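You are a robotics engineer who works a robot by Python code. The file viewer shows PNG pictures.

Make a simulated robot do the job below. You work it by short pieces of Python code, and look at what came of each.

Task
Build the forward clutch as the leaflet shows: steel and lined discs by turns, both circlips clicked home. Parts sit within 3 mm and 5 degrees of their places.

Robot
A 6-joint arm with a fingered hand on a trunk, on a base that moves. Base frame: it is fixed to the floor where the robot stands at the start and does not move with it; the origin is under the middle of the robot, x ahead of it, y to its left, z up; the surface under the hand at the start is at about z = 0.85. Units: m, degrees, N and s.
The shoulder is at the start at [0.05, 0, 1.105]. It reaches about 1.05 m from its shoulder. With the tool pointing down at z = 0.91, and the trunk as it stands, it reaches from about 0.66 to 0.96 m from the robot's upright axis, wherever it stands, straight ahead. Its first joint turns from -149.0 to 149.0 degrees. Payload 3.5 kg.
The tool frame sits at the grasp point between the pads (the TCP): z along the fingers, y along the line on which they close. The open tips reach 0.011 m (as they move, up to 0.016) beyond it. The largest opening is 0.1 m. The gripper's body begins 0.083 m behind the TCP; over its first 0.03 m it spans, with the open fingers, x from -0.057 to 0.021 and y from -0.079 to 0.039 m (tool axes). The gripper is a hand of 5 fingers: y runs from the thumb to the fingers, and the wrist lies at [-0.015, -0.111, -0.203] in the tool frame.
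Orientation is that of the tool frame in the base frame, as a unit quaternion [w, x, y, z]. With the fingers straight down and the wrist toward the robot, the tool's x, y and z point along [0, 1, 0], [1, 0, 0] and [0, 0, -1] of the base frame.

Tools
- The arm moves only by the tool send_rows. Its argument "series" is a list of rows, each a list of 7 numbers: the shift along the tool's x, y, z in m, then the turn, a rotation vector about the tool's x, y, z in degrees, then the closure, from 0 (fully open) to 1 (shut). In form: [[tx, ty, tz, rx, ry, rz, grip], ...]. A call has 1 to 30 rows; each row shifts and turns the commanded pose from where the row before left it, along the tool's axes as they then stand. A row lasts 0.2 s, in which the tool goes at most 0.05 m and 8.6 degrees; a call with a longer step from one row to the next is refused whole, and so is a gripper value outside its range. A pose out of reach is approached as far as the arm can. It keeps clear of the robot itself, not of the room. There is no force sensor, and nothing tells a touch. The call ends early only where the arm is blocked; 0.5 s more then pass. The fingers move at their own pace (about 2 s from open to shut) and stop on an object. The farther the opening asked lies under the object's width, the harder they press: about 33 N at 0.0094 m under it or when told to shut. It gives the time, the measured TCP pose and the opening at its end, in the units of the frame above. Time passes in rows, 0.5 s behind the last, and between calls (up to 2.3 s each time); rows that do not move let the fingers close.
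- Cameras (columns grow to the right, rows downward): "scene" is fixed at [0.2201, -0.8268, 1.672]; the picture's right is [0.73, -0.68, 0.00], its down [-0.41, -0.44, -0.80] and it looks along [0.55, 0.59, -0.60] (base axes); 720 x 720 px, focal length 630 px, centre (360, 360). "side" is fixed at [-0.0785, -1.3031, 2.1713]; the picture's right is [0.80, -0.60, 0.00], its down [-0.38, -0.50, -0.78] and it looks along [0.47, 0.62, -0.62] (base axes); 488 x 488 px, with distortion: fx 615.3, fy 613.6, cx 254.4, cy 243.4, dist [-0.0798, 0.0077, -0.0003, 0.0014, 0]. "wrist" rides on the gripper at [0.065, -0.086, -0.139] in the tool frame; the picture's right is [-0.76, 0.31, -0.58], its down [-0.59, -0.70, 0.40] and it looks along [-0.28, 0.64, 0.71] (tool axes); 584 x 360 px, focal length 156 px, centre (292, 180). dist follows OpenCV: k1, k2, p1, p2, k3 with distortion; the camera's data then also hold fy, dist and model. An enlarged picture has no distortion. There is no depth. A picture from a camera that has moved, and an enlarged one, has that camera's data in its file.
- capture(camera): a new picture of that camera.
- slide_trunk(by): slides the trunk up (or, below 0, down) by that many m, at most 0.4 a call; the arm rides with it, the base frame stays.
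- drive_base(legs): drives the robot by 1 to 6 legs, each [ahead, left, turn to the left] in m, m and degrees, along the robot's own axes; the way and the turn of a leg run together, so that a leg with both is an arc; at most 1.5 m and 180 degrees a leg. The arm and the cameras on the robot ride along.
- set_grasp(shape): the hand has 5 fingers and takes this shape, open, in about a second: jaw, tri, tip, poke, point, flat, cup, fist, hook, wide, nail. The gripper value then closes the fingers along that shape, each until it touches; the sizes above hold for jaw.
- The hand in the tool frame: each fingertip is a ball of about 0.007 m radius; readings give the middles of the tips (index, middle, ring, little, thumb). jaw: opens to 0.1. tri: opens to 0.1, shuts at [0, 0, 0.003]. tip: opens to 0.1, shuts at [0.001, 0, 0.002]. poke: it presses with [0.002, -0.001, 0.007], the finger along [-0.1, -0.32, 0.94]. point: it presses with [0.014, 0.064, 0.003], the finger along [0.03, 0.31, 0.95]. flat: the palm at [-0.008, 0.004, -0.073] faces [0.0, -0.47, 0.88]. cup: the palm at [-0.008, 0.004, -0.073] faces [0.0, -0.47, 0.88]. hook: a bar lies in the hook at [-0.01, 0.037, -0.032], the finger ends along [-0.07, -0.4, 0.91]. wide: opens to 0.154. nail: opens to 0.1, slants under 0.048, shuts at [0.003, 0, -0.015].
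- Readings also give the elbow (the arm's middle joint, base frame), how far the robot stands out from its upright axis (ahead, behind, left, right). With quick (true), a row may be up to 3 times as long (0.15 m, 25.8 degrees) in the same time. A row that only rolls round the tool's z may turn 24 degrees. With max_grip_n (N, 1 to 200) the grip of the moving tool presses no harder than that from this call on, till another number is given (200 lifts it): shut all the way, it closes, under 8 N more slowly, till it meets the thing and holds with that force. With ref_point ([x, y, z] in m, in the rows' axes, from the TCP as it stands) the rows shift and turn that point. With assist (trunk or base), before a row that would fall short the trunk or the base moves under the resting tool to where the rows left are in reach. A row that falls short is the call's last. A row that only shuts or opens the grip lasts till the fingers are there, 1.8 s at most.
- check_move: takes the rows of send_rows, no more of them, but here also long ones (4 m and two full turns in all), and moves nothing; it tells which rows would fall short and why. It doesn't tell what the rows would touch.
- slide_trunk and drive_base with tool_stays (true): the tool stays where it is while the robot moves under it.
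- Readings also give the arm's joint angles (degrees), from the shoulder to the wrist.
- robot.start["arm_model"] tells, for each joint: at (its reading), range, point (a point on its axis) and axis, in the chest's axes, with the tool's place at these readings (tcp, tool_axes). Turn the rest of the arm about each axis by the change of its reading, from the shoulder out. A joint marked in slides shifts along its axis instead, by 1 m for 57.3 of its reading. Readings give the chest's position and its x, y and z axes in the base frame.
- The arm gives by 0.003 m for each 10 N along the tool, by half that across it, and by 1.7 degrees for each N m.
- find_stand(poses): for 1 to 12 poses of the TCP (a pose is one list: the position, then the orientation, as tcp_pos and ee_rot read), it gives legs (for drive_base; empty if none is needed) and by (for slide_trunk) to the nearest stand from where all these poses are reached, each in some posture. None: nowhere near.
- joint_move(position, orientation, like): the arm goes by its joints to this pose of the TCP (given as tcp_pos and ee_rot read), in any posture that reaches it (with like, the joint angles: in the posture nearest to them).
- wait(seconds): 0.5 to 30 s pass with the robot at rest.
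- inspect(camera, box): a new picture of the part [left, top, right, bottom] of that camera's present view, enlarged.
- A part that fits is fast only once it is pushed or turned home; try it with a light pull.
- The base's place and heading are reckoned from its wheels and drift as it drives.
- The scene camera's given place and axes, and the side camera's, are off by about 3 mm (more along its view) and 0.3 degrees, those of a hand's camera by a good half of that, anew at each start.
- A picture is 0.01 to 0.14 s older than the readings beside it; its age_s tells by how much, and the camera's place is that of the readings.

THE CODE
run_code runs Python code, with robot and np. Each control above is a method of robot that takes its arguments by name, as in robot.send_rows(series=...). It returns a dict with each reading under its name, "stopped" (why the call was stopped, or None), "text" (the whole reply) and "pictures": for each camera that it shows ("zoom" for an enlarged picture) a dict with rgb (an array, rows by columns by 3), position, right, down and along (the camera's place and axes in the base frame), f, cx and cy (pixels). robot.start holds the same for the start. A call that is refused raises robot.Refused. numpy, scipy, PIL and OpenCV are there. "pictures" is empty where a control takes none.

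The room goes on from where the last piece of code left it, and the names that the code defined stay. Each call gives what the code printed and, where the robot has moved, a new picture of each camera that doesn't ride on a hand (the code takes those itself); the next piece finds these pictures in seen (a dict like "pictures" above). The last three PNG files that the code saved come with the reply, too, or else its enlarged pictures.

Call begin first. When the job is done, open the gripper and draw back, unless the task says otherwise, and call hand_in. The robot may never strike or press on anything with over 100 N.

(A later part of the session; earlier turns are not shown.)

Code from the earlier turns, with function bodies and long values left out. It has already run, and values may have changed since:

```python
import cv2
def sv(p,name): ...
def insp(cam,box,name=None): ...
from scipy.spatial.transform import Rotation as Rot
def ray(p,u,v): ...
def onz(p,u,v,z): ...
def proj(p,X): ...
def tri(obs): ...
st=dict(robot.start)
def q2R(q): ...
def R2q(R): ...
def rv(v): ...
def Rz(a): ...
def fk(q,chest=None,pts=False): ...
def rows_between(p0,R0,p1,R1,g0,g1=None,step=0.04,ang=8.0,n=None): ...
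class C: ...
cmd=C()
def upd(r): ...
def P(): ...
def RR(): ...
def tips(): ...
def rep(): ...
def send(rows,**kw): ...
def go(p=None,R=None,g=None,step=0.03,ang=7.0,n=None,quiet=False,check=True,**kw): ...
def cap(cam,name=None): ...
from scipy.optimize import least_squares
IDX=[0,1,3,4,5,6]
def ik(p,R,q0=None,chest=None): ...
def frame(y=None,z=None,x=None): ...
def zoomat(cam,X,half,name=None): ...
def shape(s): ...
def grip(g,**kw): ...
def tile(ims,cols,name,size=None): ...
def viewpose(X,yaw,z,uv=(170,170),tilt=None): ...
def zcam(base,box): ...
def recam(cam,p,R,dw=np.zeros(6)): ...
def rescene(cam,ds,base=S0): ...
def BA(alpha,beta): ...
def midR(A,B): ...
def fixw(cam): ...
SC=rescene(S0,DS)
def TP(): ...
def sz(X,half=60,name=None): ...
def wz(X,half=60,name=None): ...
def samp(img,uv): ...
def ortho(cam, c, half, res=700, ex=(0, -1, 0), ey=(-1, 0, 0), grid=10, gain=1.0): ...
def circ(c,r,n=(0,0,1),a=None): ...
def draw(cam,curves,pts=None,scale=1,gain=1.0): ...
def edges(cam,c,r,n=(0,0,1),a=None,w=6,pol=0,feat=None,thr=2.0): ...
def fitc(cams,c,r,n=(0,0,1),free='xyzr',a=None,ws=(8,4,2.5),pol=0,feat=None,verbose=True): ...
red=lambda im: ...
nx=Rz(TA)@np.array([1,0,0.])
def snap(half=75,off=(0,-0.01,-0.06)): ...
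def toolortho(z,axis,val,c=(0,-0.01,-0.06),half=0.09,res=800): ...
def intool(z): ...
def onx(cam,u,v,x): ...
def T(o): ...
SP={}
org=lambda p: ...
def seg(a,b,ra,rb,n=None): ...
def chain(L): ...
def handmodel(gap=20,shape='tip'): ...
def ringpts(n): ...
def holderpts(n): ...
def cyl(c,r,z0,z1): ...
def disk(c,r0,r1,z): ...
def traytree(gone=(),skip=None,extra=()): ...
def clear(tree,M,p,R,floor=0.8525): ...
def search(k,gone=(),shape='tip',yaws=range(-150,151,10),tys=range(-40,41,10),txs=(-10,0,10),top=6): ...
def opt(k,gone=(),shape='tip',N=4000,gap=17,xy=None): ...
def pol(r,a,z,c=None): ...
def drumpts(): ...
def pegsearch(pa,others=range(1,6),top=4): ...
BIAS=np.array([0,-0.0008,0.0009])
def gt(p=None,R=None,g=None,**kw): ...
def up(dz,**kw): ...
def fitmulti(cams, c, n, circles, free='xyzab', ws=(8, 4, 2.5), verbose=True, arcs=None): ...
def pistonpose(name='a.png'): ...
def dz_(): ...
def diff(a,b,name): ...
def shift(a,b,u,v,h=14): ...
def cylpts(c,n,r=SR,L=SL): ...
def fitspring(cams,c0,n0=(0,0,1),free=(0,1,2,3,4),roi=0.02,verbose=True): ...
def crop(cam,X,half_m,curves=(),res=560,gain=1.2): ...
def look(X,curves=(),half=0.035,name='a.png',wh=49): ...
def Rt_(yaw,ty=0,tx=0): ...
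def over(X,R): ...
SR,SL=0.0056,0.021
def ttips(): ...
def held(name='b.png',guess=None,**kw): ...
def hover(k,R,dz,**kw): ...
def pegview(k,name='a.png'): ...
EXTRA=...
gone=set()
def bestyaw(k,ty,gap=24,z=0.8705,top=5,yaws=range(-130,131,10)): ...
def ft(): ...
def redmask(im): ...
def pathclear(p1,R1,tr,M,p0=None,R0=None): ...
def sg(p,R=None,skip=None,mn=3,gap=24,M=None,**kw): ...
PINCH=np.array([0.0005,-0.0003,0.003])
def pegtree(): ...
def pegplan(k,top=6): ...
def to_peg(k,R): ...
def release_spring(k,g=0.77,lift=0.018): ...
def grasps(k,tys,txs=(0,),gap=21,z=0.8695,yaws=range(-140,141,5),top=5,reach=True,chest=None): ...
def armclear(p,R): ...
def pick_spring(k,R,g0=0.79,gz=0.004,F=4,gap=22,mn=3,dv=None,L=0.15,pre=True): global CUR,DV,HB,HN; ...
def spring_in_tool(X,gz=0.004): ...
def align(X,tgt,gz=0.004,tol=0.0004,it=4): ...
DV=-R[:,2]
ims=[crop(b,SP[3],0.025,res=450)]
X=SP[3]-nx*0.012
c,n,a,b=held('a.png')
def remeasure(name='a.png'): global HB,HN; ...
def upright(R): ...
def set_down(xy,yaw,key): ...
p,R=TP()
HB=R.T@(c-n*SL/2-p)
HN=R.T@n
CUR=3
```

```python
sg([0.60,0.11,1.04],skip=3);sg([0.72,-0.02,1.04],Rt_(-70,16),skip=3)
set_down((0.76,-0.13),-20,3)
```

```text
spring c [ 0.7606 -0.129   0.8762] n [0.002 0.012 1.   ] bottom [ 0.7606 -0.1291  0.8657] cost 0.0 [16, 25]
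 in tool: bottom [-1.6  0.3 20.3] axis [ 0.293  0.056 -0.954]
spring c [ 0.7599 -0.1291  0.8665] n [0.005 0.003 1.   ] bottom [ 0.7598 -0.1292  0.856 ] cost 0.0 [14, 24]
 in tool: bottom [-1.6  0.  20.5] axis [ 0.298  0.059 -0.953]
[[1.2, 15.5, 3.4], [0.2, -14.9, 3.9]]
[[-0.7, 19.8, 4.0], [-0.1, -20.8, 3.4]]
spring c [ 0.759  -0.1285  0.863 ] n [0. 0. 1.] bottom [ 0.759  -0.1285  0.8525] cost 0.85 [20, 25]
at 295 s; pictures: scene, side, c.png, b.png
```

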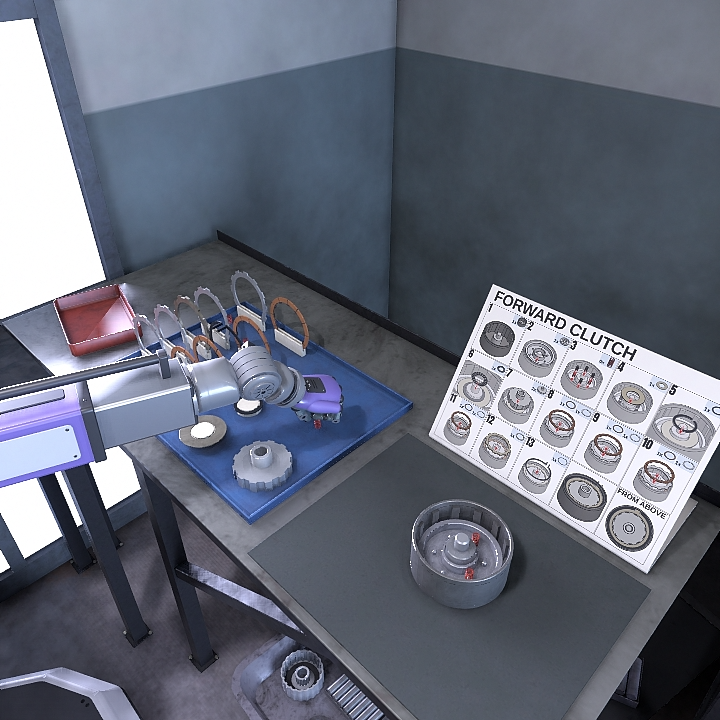

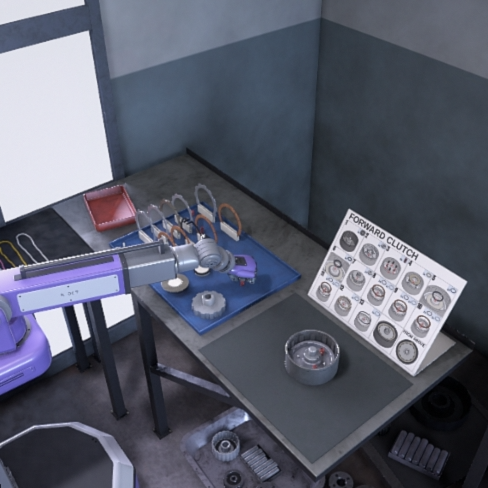

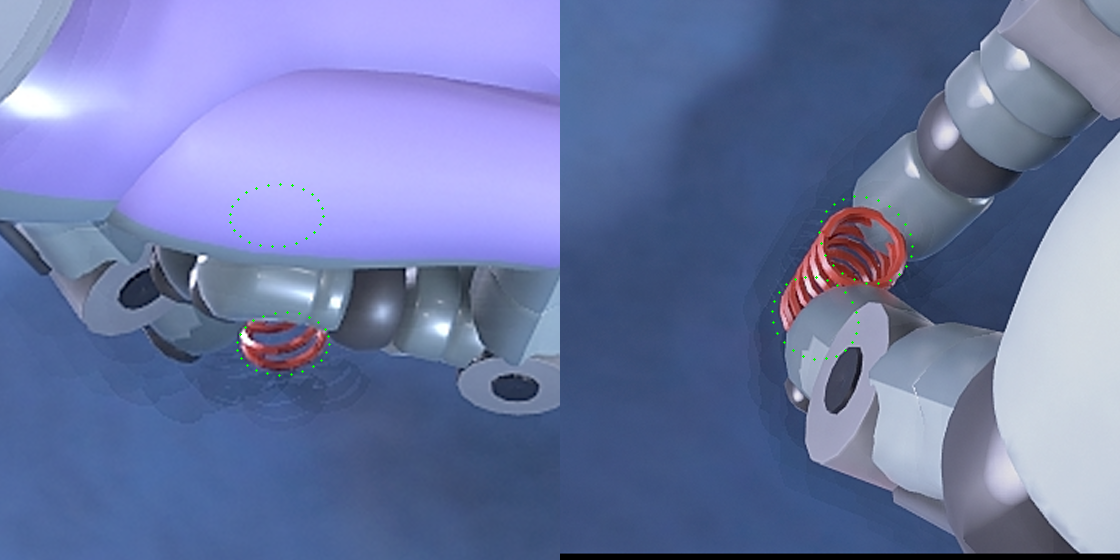

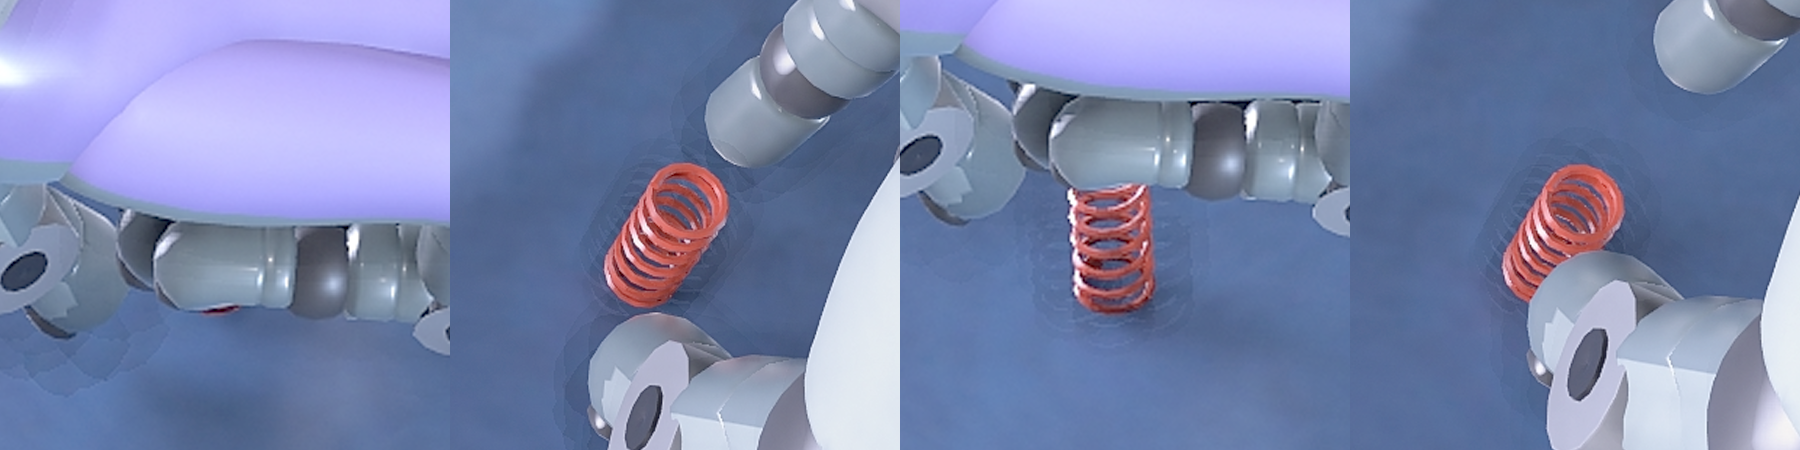

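```python
def pick_spring(k,R,g0=0.79,gz=0.004,F=5,gap=22,mn=3,dv=None,L=0.15,pre=True):
    top=SP[k][2];dv=-R[:,2] if dv is None else np.array(dv,float);X=np.array([*SP[k][:2],top-gz])
    print('arm clearance',armclear(over(X,R),R).round(0))
    if pre: sg(over(X+dv*L,R),R,g=g0,max_grip_n=15)
    sg(over(X+dv*0.022,R),R,step=0.012,skip=k,gap=gap,mn=mn);rep()
    s,b=spring_in_tool(SP[k]);print('early',((s-[-.0006,-.0008,.003]+R.T@dv*0.022)*1000).round(1))
    assert np.linalg.norm(s-[-.0006,-.0008,.003]+R.T@dv*0.022)<0.0045
    gt(over(X,R),R,step=0.005,quiet=True)
    b=align(SP[k],np.array([-0.0006,-0.0008,0.003]));ims=[crop(b,SP[k],0.025)]
    grip(0.84,max_grip_n=15)
    grip(0.95,max_grip_n=F);upd(robot.wait(seconds=0.5));print(ft(),st['finger_gap']);ims.append(crop(wz(SP[k],49),SP[k],0.025));tile(ims,2,'b.png',400)
    go(cmd.p+dv*0.03,step=0.006,quiet=True);print(ft(),st['finger_gap'])
    global HB,HN,CUR,DV
    CUR=k;DV=dv
    c,n,a,b=held('a.png');p,R=TP();HB=R.T@(c-n*SL/2-p);HN=R.T@n
up(0.02,quiet=True)
pick_spring(3,Rt_(-20,-19),dv=[0,0,1],L=0.05)
print(pegplan(180));print(pegplan(300))
```

```text
arm clearance 91.0
t 298.3 tcp [ 0.7587 -0.1286  0.8972] err mm [-0.8 -1.3  3.6] rot err [-0.19 -0.14  0.22] gap 0.0217 q [3.9, 89.1, 0.0, 8.2, -29.2, -58.6, 18.1] trunk [-0.6, 0.11] stop None
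early [0.9 0.9 1. ]
 spring in tool [0.6 0.3 3.5] move [ 1.2  1.1 -0.4]
 spring in tool [-0.5 -0.   2.9] move [ 0.8 -0.2  0. ]
 spring in tool [-2.1 -0.1  3.9] move [-0.  -1.6 -0.2]
 spring in tool [-1.7 -0.9  4.5] move [-0.8 -0.8 -0.5]
[[2.8, 10.4, 2.0], [0.1, -11.0, 2.7]] 0.0166
[[0.8, 10.9, 2.0], [0.1, -11.0, 2.7]] 0.0046
spring c [ 0.7531 -0.1341  0.8836] n [-0.103  0.151  0.983] bottom [ 0.7542 -0.1356  0.8733] cost 0.12 [16, None]
 in tool: bottom [ 1.8 -3.6 29.9] axis [-0.22  -0.147 -0.964]
[(6.2, -88, -8.7, 16.0, -76), (6.1, -92, -10.7, 16.8, -80), (6.0, -92, -8.7, 16.4, -78), (5.8, -88, -10.7, 16.4, -77), (5.7, -92, -12.7, 17.2, -81), (5.5, -88, -12.7, 16.8, -79)]
[(5.6, 28, -12.7, 18.4, -68), (5.3, 24, -10.7, 18.5, -68), (4.8, 24, -12.7, 18.1, -66), (4.6, 28, -14.7, 18.0, -67), (4.5, 32, -14.7, 18.3, -69), (4.3, 20, -10.7, 18.1, -65)]
at 306 s; pictures: scene, side, b.png, a.png
```

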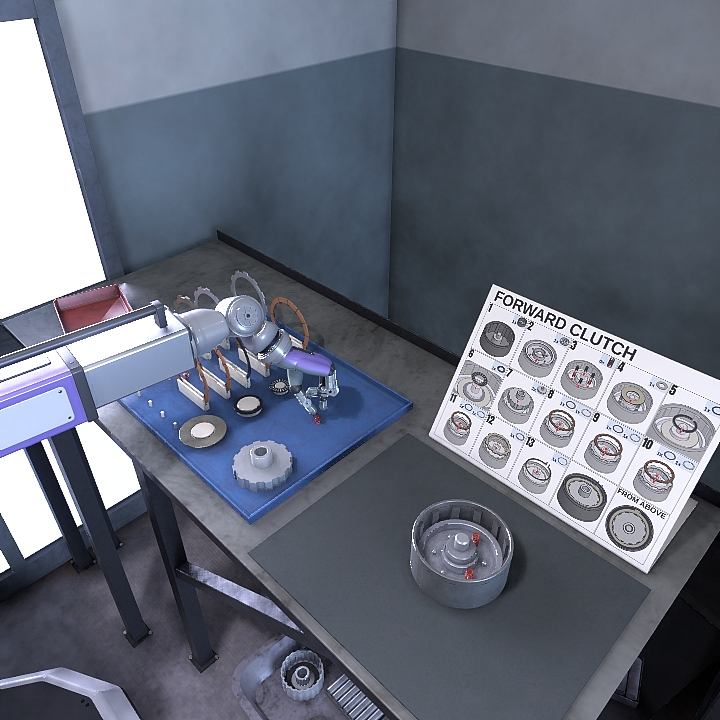

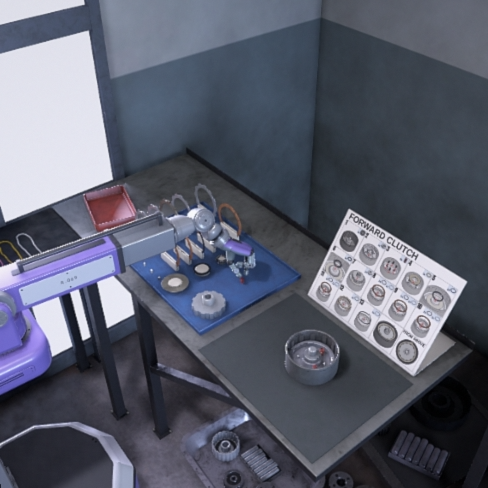

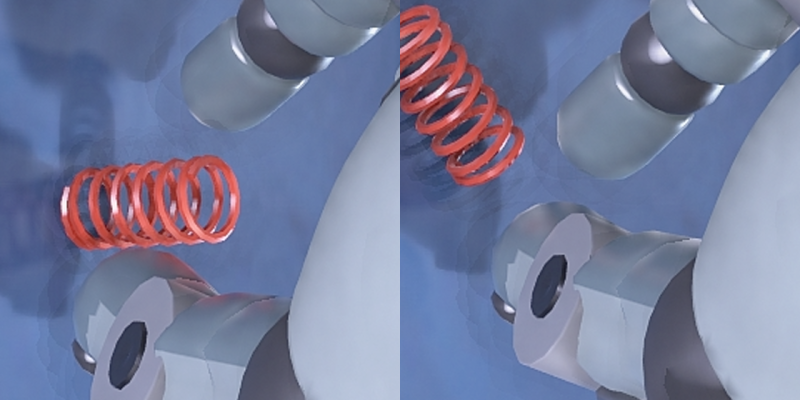

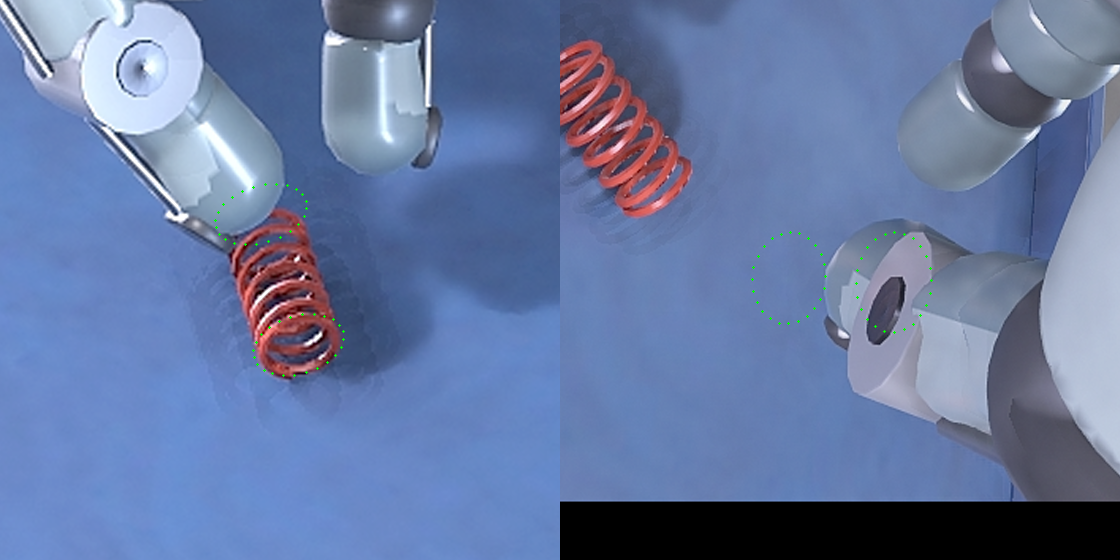

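```python
BIAS=np.array([0.0001,-0.0007,0.0013])
grip(0.78,max_grip_n=15)
def fitlying(cams,c0,ang,z=0.8581,roi=0.03):
    U=[]
    for k in cams:
        v,u=np.nonzero(redmask(k['rgb']));uv=np.c_[u+.5,v+.5];s=k['f']/((c0-k['position'])@k['along']);uv=uv[np.linalg.norm(uv-proj(k,c0),axis=1)<roi*s]
        U.append((cv2.convexHull(uv.astype(np.float32))[:,0],s))
    def un(x): return np.array([c0[0]+x[0]/1000,c0[1]+x[1]/1000,z]),Rz(ang+x[2]*5)@[1,0,0]
    def f(x):
        c,n=un(x);r=[]
        for k,u in zip(cams,U):
            H=cv2.convexHull(proj(k,cylpts(c,n,SR-0.0006,SL-0.0015)).astype(np.float32))
            dd=np.array([-cv2.pointPolygonTest(H,(float(a),float(b)),True) for a,b in u[0]])/u[1]*1000;r+=list(np.maximum(dd,0)*6/np.sqrt(len(dd)))
        return np.r_[r,np.array(x)*0.02]
    s=least_squares(f,np.zeros(3)+.01,jac=lambda x:np.array([(f(x+e*.05)-f(x-e*.05))/.1 for e in np.eye(3)]).T);c,n=un(s.x)
    print('lying',c.round(4),round(ang+s.x[2]*5,1),round(s.cost,2));return c,ang+s.x[2]*5
X=onz(SC,317,419,0.858);a=sz(X,60);b=wz(X,60)
c,an=min(((fitlying([a,b],X,an)) for an in(50,)),key=lambda o:0)
n=Rz(an)@[1,0,0]
tile([crop(k,c,0.03,[cylpts(c,n)]) for k in(a,b)],2,'a.png')
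upd(robot.wait(seconds=2));a2=sz(X,60);fitlying([a],c,an);fitlying([a2],c,an)
```

```text
lying [ 0.769  -0.1139  0.8581] 61.9 11.89
lying [ 0.769  -0.1139  0.8581] 62.1 1.6
lying [ 0.769  -0.1139  0.8581] 62.1 1.59
at 309 s; pictures: scene, side, a.png
```

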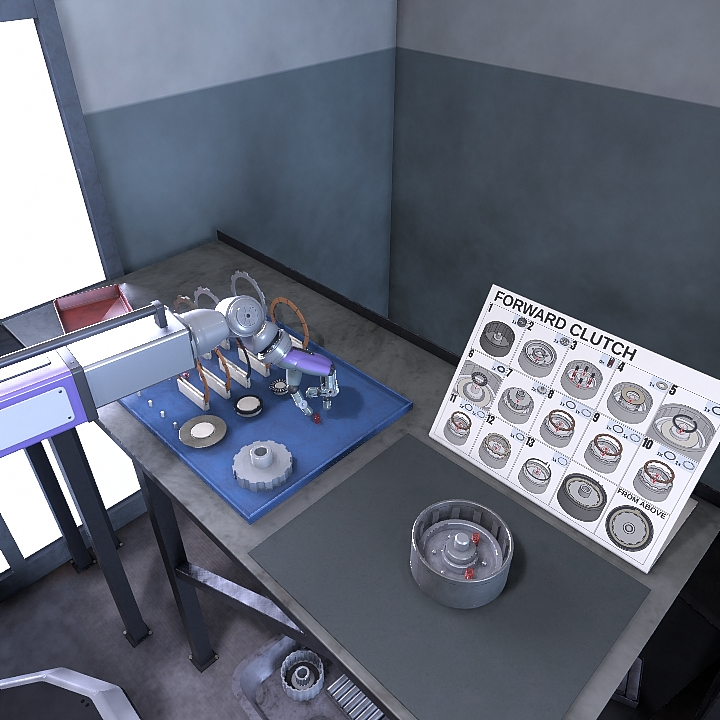

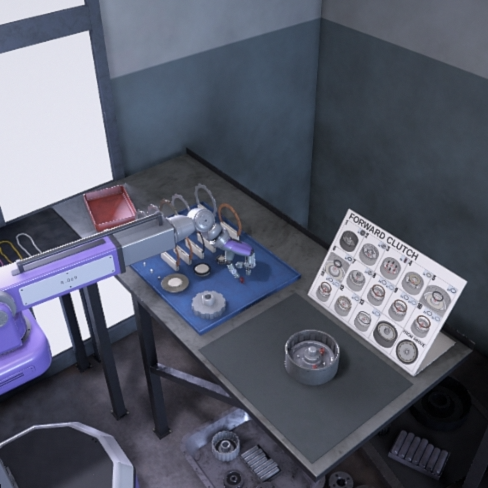

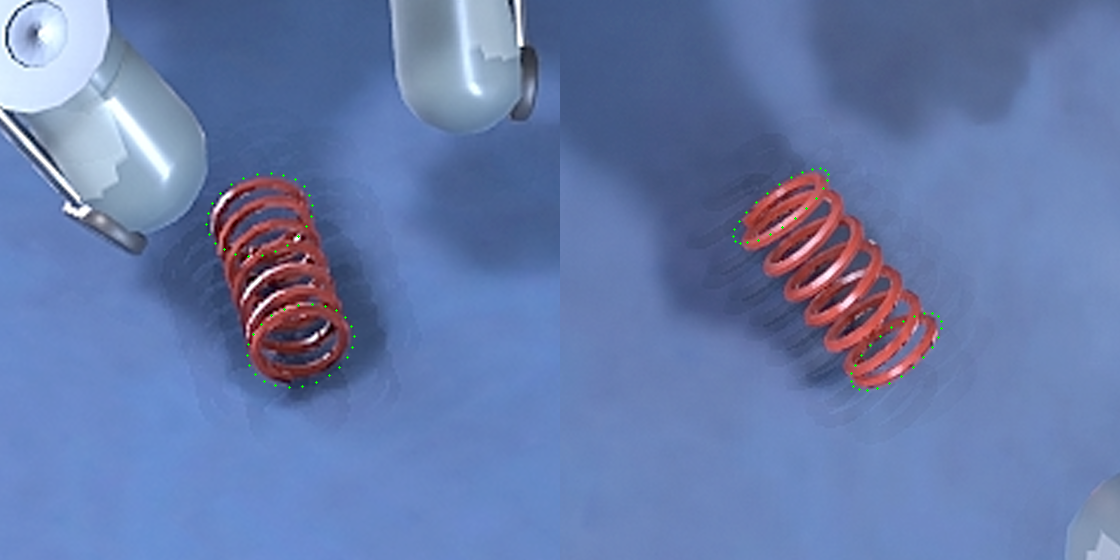

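```python
LY=c.copy();LA=an;u=Rz(LA)@[1,0,0]
tr=traytree(gone,3,EXTRA);M=handmodel(21)
for dy in(0,-8,8):
  for ty in(-20,-25,-30,-35,-40,-45,-50):
    R=Rt_(LA-90+dy,ty);p=over(LY+u*0.004+[0,0,0.002],R);X=p+M[:,:3]@R.T;dd=tr.query(X)[0]-M[:,3];q,m,_=ik(p,R,[0,92,0,8,0,-60,0])
    print(dy,ty,round(dd.min()*1000,1),(M[dd.argmin()]*1000).round(0),q[IDX].round(0),round(armclear(p,R)))
tr=traytree(gone,3,EXTRA)
for ty in(35,40,45,50):
    R=Rt_(-28,ty);p=over([0.78,-0.1,0.8675],R);X=p+M[:,:3]@R.T;print(ty,round((X[:,2]-M[:,3]-.8525).min()*1000,1),round(clear(tr,M,p,R)*1000,1),ik(p,R,[0,92,0,8,0,-60,0])[0][IDX].round(0))
```

```text
0 -20 8.7 [  65.  -86. -139.   18.] [  1.  86.  10. -36. -63.  31.] 58
0 -25 2.4 [  65.  -86. -139.   18.] [ -1.  86.  10. -40. -65.  31.] 43
0 -30 2.9 [  65.  -86. -139.   18.] [ -2.  85.  11. -44. -68.  31.] 28
0 -35 3.5 [  65.  -86. -139.   18.] [ -3.  84.  11. -49. -70.  31.] 12
0 -40 -3.0 [ -15. -111. -203.   55.] [ -4.  84.  12. -52. -72.  30.] -3
0 -45 -18.2 [ -15. -111. -203.   55.] [ -5.  83.  12. -56. -75.  29.] -18
0 -50 -31.8 [ -15. -111. -203.   55.] [ -6.  82.  13. -60. -77.  29.] -32
-8 -20 17.6 [  65.  -86. -139.   18.] [ -0.  86.  11. -38. -68.  38.] 50
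-8 -25 4.5 [  65.  -86. -139.   18.] [ -1.  86.  11. -42. -71.  38.] 36
-8 -30 -8.0 [  65.  -86. -139.   18.] [ -2.  85.  12. -46. -74.  37.] 23
-8 -35 -16.6 [  65.  -86. -139.   18.] [ -3.  85.  12. -49. -76.  36.] 10
-8 -40 -17.1 [  65.  -86. -139.   18.] [ -4.  84.  13. -53. -79.  35.] -3
-8 -45 -13.9 [  60.  -86. -141.   17.] [ -5.  83.  14. -56. -81.  34.] -16
-8 -50 -21.1 [ -15. -111. -203.   55.] [ -6.  82.  14. -60. -84.  32.] -30
8 -20 9.4 [  65.  -86. -139.   18.] [  2.  86.   9. -32. -57.  22.] 69
8 -25 -3.3 [  65.  -86. -139.   18.] [  0.  85.   9. -37. -59.  23.] 53
8 -30 -15.1 [  65.  -86. -139.   18.] [ -1.  85.  10. -42. -62.  24.] 37
8 -35 -15.4 [  65.  -86. -139.   18.] [ -2.  84.  10. -47. -64.  24.] 21
8 -40 -11.9 [  55.  -86. -144.   16.] [ -4.  83.  11. -52. -66.  25.] 4
8 -45 -12.6 [ -15. -108. -199.   54.] [ -5.  82.  11. -56. -68.  25.] -13
8 -50 -29.5 [ -15. -108. -199.   54.] [ -6.  82.  11. -60. -70.  25.] -29
35 7.4 7.4 [ 16.  83.   7.  30. -40.   9.]
40 7.4 7.4 [ 17.  81.   7.  38. -40.   4.]
45 7.3 7.3 [ 18.  80.   7.  46. -39.  -0.]
50 1.6 1.6 [ 19.  79.   7.  54. -39.  -5.]
at 309 s; pictures: none, as the robot has not moved
```

```python
def pick_lying(c,an,ty,floor=0.8525,off=0.003):
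    u=Rz(an)@[1,0,0];R=Rt_(an-90,ty);X=np.array([*(c+u*off)[:2],floor+0.0078])
    sg(over(X+[0,0,.05],R),R,skip=3,g=0.78,max_grip_n=15,mn=2);gt(over(X+[0,0,.012],R),R,step=0.01,quiet=True);gt(over(X,R),R,step=0.003)
    a,b=look(X,name=None);c2,an2=fitlying([b],c,an,z=floor+0.0056);p,Rm=TP();print('in tool',(Rm.T@(c2+u*off-p)*1000).round(1),'tip z',ttips()[[0,4],2])
    ims=[crop(k,X,0.025,res=450) for k in(a,b)]
    grip(0.95,max_grip_n=4);upd(robot.wait(seconds=0.5));print(ft(),st['finger_gap'])
    a,b=look(X,name=None);ims+=[crop(k,X,0.025,res=450) for k in(a,b)];tile(ims,4,'b.png')
    up(0.02,step=0.005,quiet=True);print(ft())
    global HB,HN
    p,Rm=TP();HN=Rm.T@u;HB=Rm.T@(c+[0,0,.02]-u*SL/2-p)
    X=p+Rm@PINCH;a,b=look(X,name=None);tile([crop(k,X,0.03,[cylpts(p+Rm@(HB+HN*SL/2),Rm@HN)]) for k in(a,b)],2,'a.png')
pick_lying(LY,LA,-18)
```

```text
t 312.4 tcp [ 0.7715 -0.1118  0.867 ] err mm [ 0.7 -1.5  5. ] rot err [-0.04 -0.02  0.15] gap 0.0195 q [1.6, 86.5, 0.0, 9.5, -33.7, -61.7, 30.2] trunk [-0.6, 0.11] stop None
lying [ 0.7688 -0.112   0.8581] 60.1 4.83
in tool [ 3.  -1.6  5.8] tip z [0.8605 0.8615]
[[1.0, 12.8, 3.3], [-1.3, -8.4, 1.8]] 0.015
[[1.4, 10.1, 2.6], [-0.3, -9.8, 3.3]]
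at 317 s; pictures: scene, side, b.png, a.png
```

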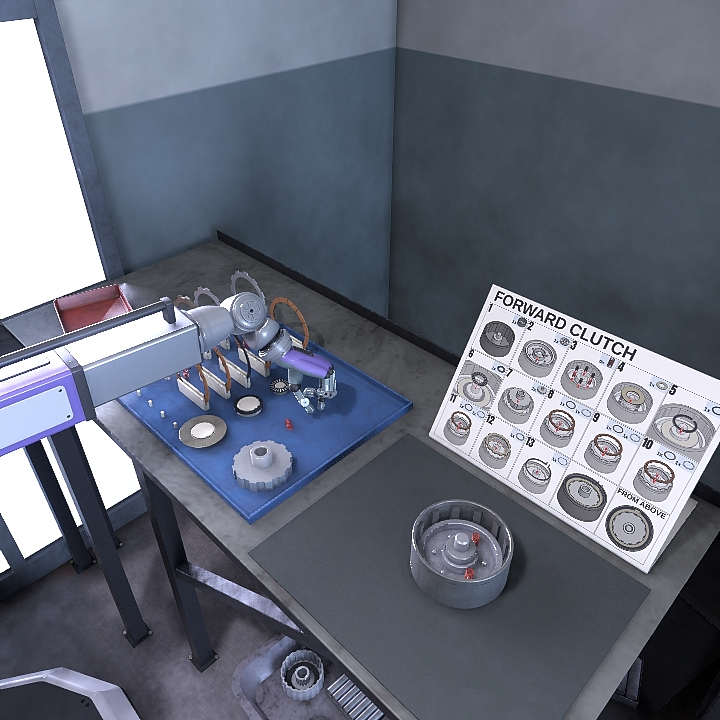

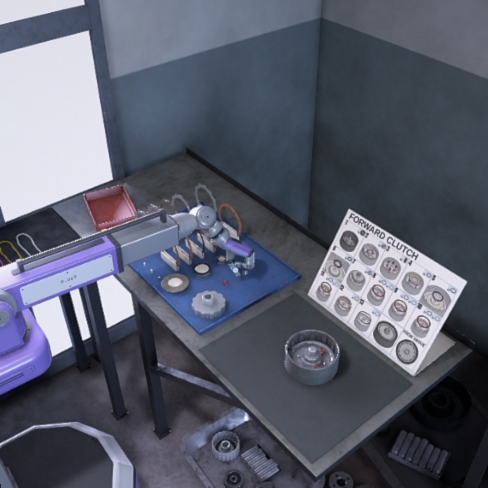

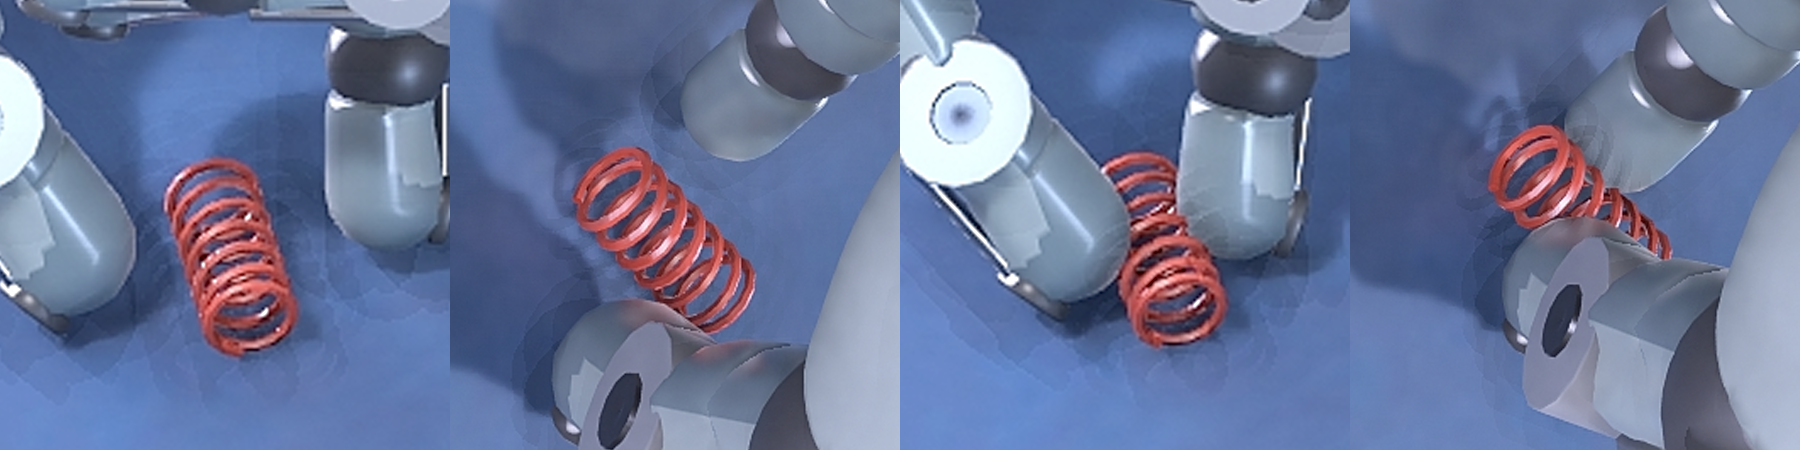

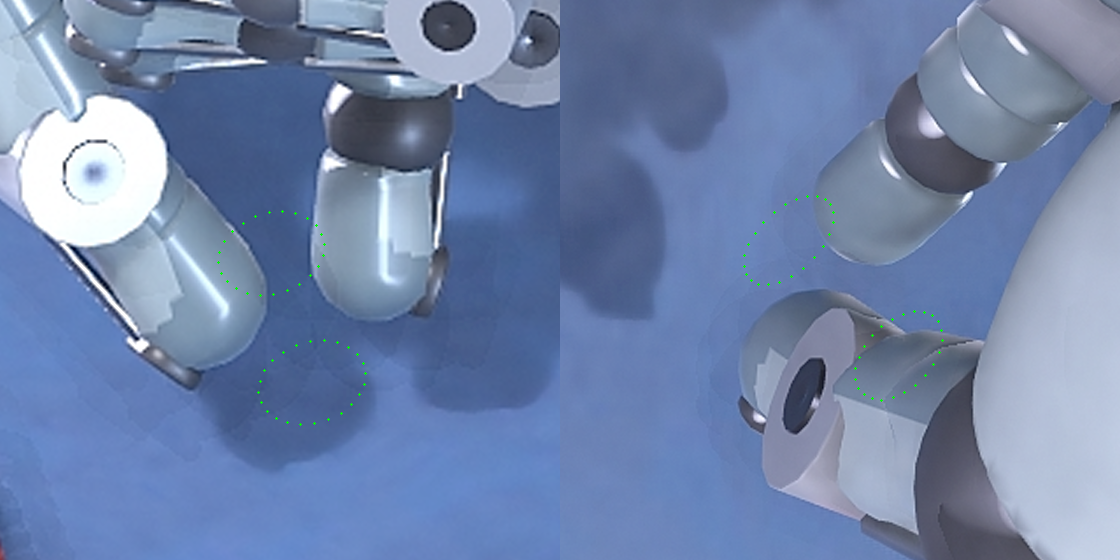

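```python
grip(0.78,max_grip_n=15);up(0.05,quiet=True)
X=onz(SC,289,424,0.858);a=sz(X,60);b=wz(X,60)
c,an=fitlying([a,b],X,60);c,an=fitlying([a,b],c,an);fitlying([a],c,an);n=Rz(an)@[1,0,0]
tile([crop(k,c,0.04,[cylpts(c,n)]) for k in(a,b)],2,'a.png')
```

```text
lying [ 0.7193 -0.0905  0.8581] 64.9 9.96
lying [ 0.7193 -0.0905  0.8581] 64.9 9.96
lying [ 0.7193 -0.0903  0.8581] 65.1 2.21
at 318 s; pictures: scene, side, a.png
```

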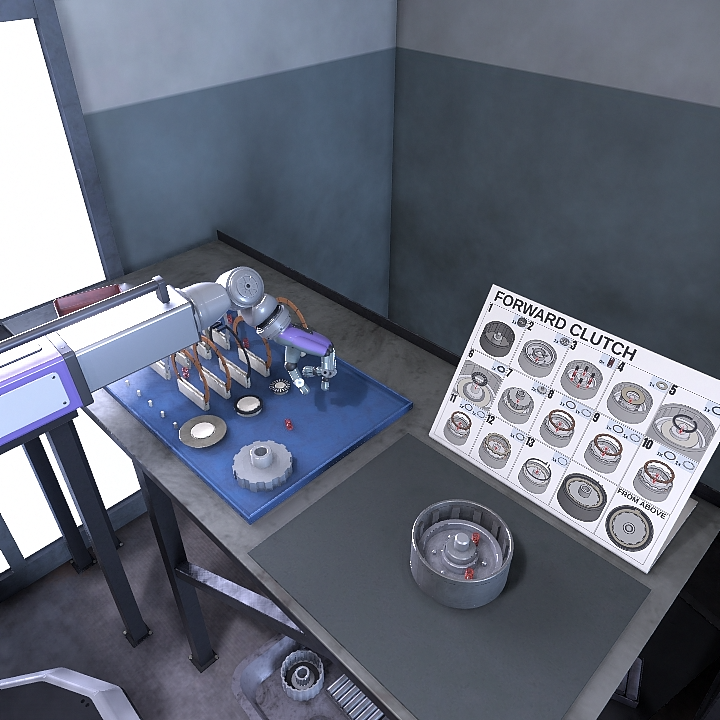

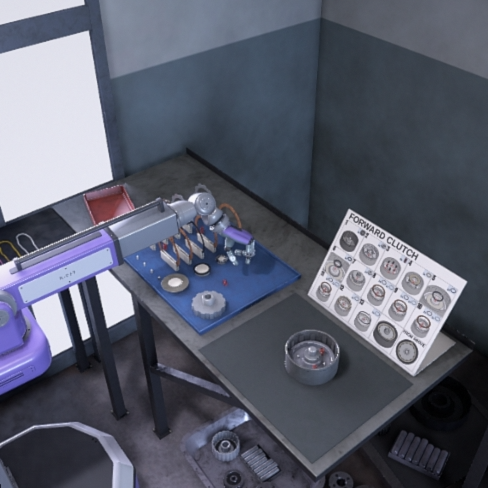

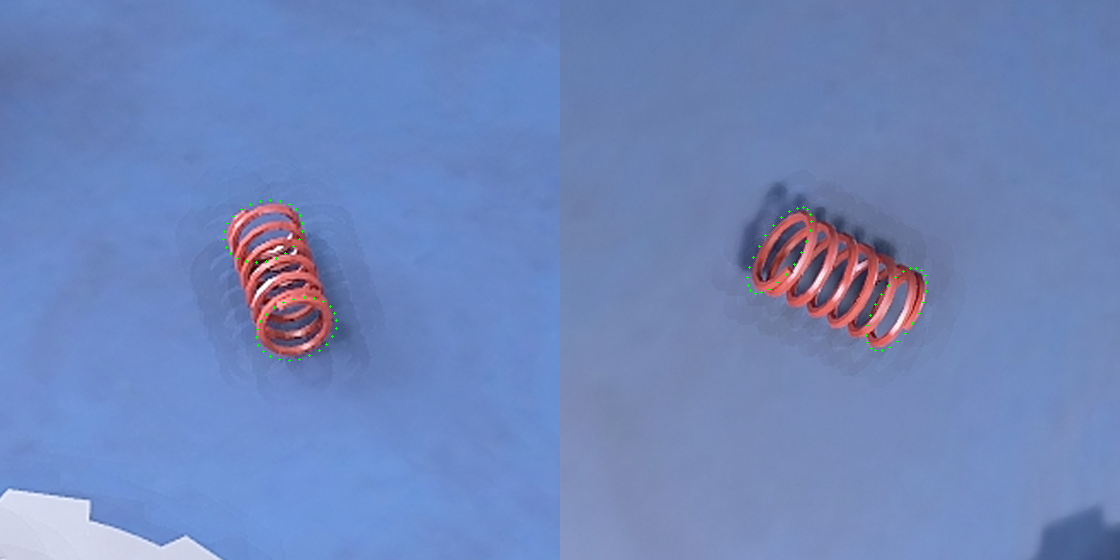

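```python
LY=c.copy();LA=an
shape('nail');grip(0.78,max_grip_n=15);print(ft())
NP=np.array([0.003,-0.0005,-0.006])   # point between the nail edges
R=Rt_(LA-90,0);X=np.array([LY[0],LY[1],0.8525])
gt(X+[0,0,.06]-R@NP,R,quiet=True);gt(X+[0,0,.016]-R@NP,R,step=0.01);gt(X+[0,0,.004]-R@NP,R,step=0.003)
a,b=look(X+[0,0,.006],name=None);ims=[crop(k,X+[0,0,.006],0.03,[ttips()]) for k in(a,b)];print(ttips()[[0,4]].mean(0)-LY)
gt(X-R@NP,R,step=0.001)
a,b=look(X+[0,0,.006],name=None);ims+=[crop(k,X+[0,0,.006],0.03,[ttips()]) for k in(a,b)];tile(ims,2,'a.png');print(ft())
```

```text
[[3.1, 18.7, -13.8], [1.8, -19.2, -14.7]]
t 324.1 tcp [ 0.718  -0.0949  0.8649] err mm [-0.4 -2.2  3.7] rot err [-0.   -0.   -0.07] gap 0.0226 q [6.3, 86.3, 0.0, 4.8, -14.3, -51.6, 24.3] trunk [-0.6, 0.11] stop None
t 325.2 tcp [ 0.7189 -0.0933  0.8534] err mm [ 0.5 -0.6  4.2] rot err [-0.   -0.   -0.07] gap 0.0226 q [6.2, 85.2, 0.0, 4.9, -14.6, -50.6, 24.8] trunk [-0.6, 0.11] stop None
[ 0.0001 -0.0001  0.0075]
t 326.3 tcp [ 0.7173 -0.0936  0.8483] err mm [-1.1 -0.9  3.1] rot err [-0.   -0.   -0.07] gap 0.0226 q [6.2, 84.7, 0.0, 4.9, -14.7, -50.0, 25.0] trunk [-0.6, 0.11] stop None
[[3.3, 18.6, -13.8], [1.8, -19.2, -14.7]]
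at 326 s; pictures: scene, side, a.png
```

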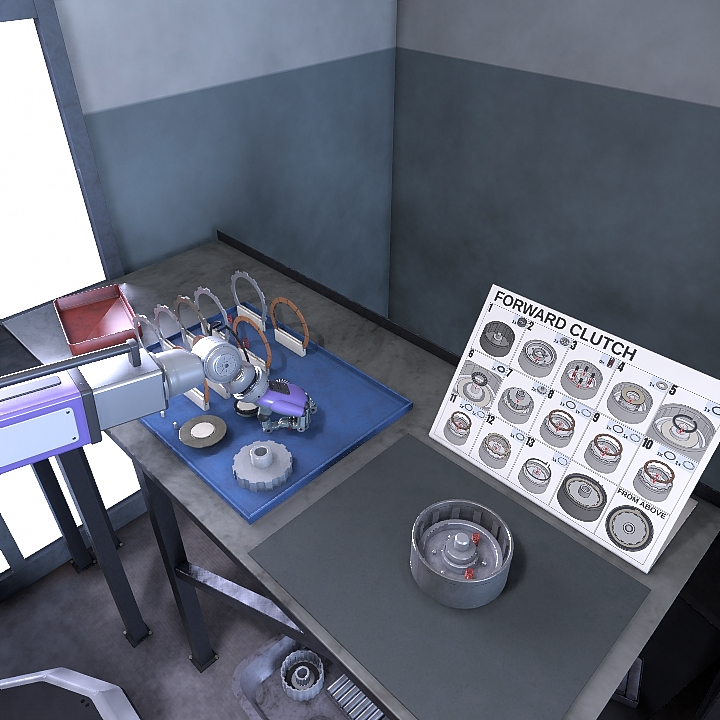

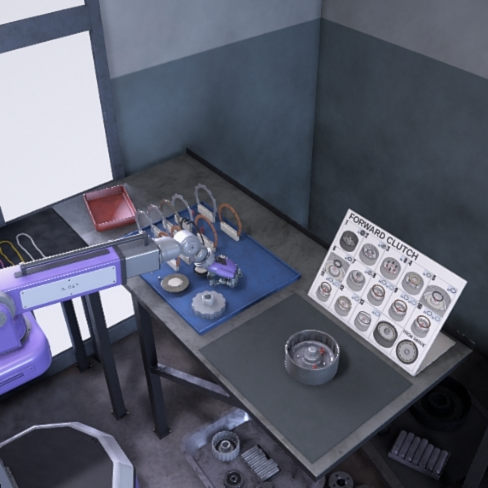

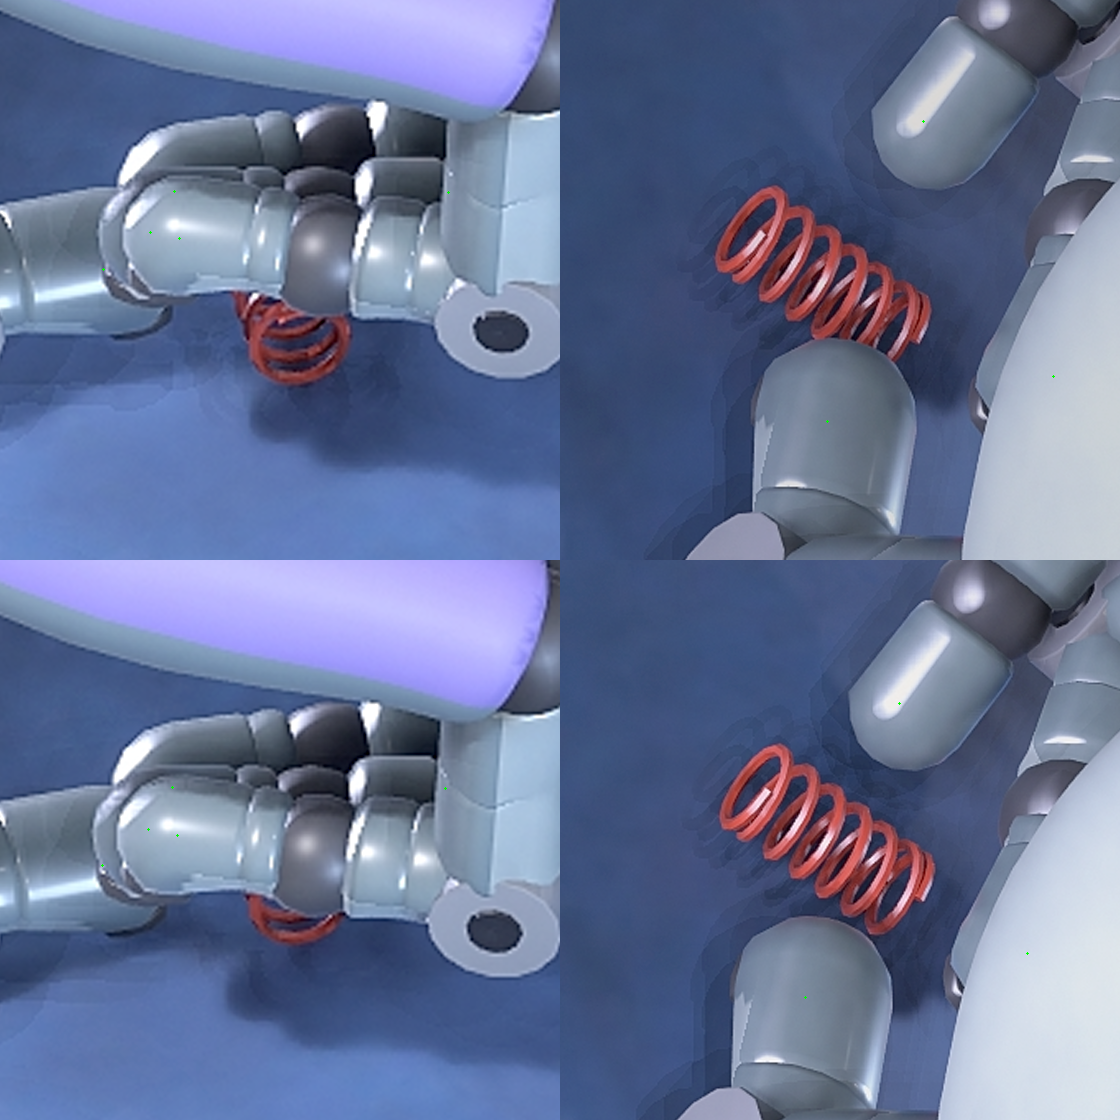

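```python
def probe(dvec,n,X,h=22,cam0=None):
    a0=sz(X,60);u=proj(a0,X).astype(int);px=proj(a0,X+np.array(dvec))-proj(a0,X);out=[]
    box=None;prev=a0;tot=np.zeros(2);L=np.linalg.norm(dvec)*1000
    for i in range(n):
        go(cmd.p+dvec,n=1,quiet=True);a=sz(X,60);uu=(u+tot).astype(int);s=shift(prev,a,uu[0],uu[1],h);prev=a
        if s is None: print('lost');break
        tot+=s[:2];m=np.array(s[:2])@px/(px@px)*L;out.append(m)
        print(i,'moved %.2f of %.2f'%(m,L),'err',((P()-cmd.p)*1000).round(1),'z',P()[2],ft())
    return out
p,R=TP();probe([0,0,-0.001],4,p+R@[0,-0.025,-0.013]);
```

```text
0 moved 0.39 of 1.00 err [-1.2 -0.9  4. ] z 0.8482 [[3.3, 18.6, -13.8], [1.8, -19.2, -14.7]]
1 moved 0.26 of 1.00 err [-0.  -0.   5.4] z 0.8486 [[2.7, 18.2, -13.9], [1.8, -19.2, -14.7]]
2 moved 0.32 of 1.00 err [-0.  -0.1  6.2] z 0.8484 [[3.5, 18.1, -15.3], [1.8, -19.2, -14.7]]
3 moved 0.05 of 1.00 err [ 0.4 -0.4  7.2] z 0.8484 [[2.8, 17.6, -14.1], [1.8, -19.2, -14.7]]
at 328 s; pictures: scene, side, 627_zoom.png, 629_zoom.png, 631_zoom.png
```

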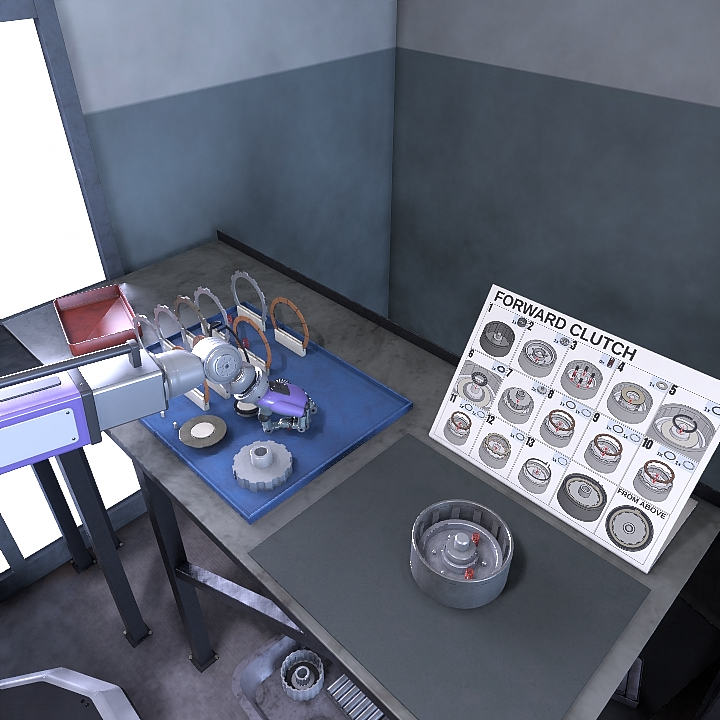

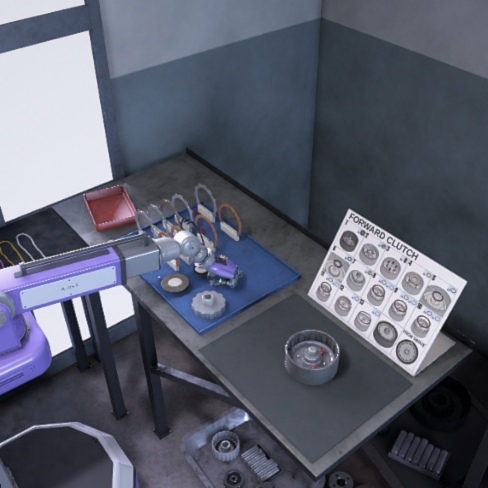

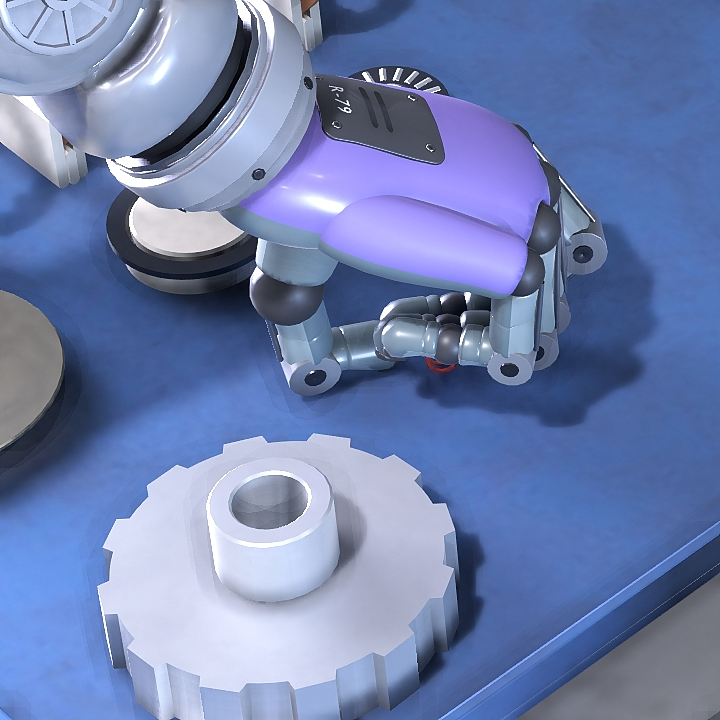

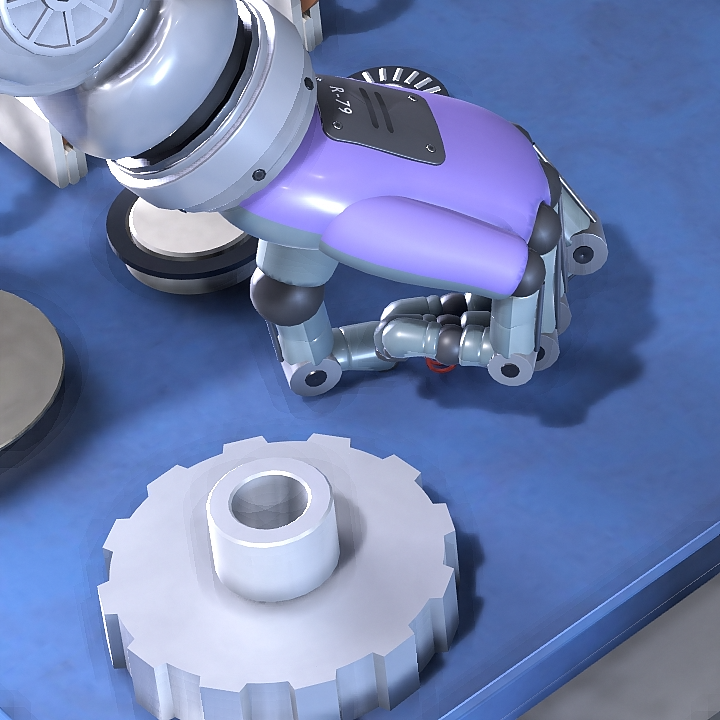

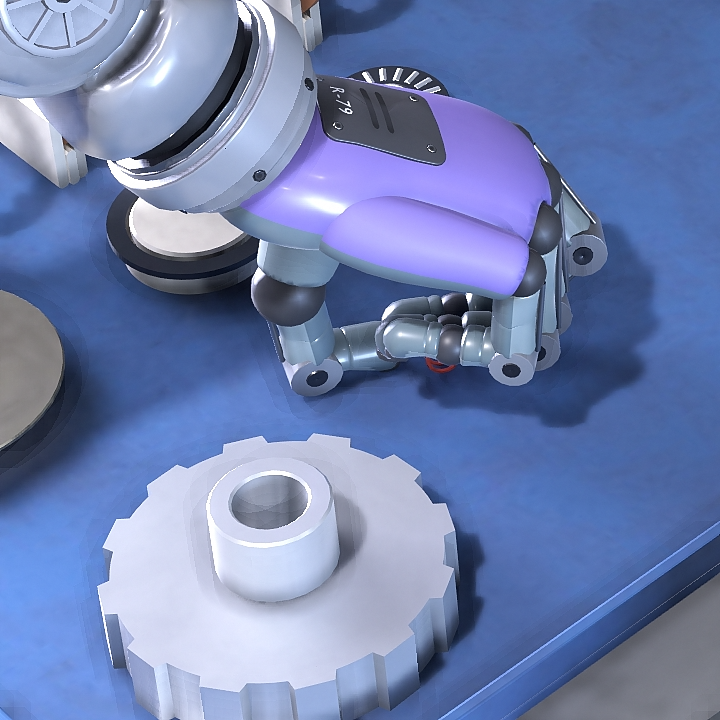

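```python
up(0.003,quiet=True)
grip(1.0,max_grip_n=5);upd(robot.wait(seconds=0.5));print(ft(),st['finger_gap'])
X=LY.copy();ims=[crop(wz(X,49),X,0.03)]
up(0.006,step=0.003,quiet=True);print(ft());ims.append(crop(wz(X,49),X+[0,0,.006],0.03))
up(0.016,step=0.008,quiet=True);print(ft());X=X+[0,0,.022];a,b=look(X,name=None);ims+=[crop(b,X,0.03),crop(a,X,0.03)];tile(ims,2,'a.png')
```

```text
[[5.2, 7.9, -15.6], [2.6, -10.8, -15.2]] 0.0028
[[5.2, 7.9, -15.6], [2.6, -10.8, -15.2]]
[[5.2, 7.9, -15.6], [2.6, -10.8, -15.2]]
at 332 s; pictures: scene, side, a.png
```

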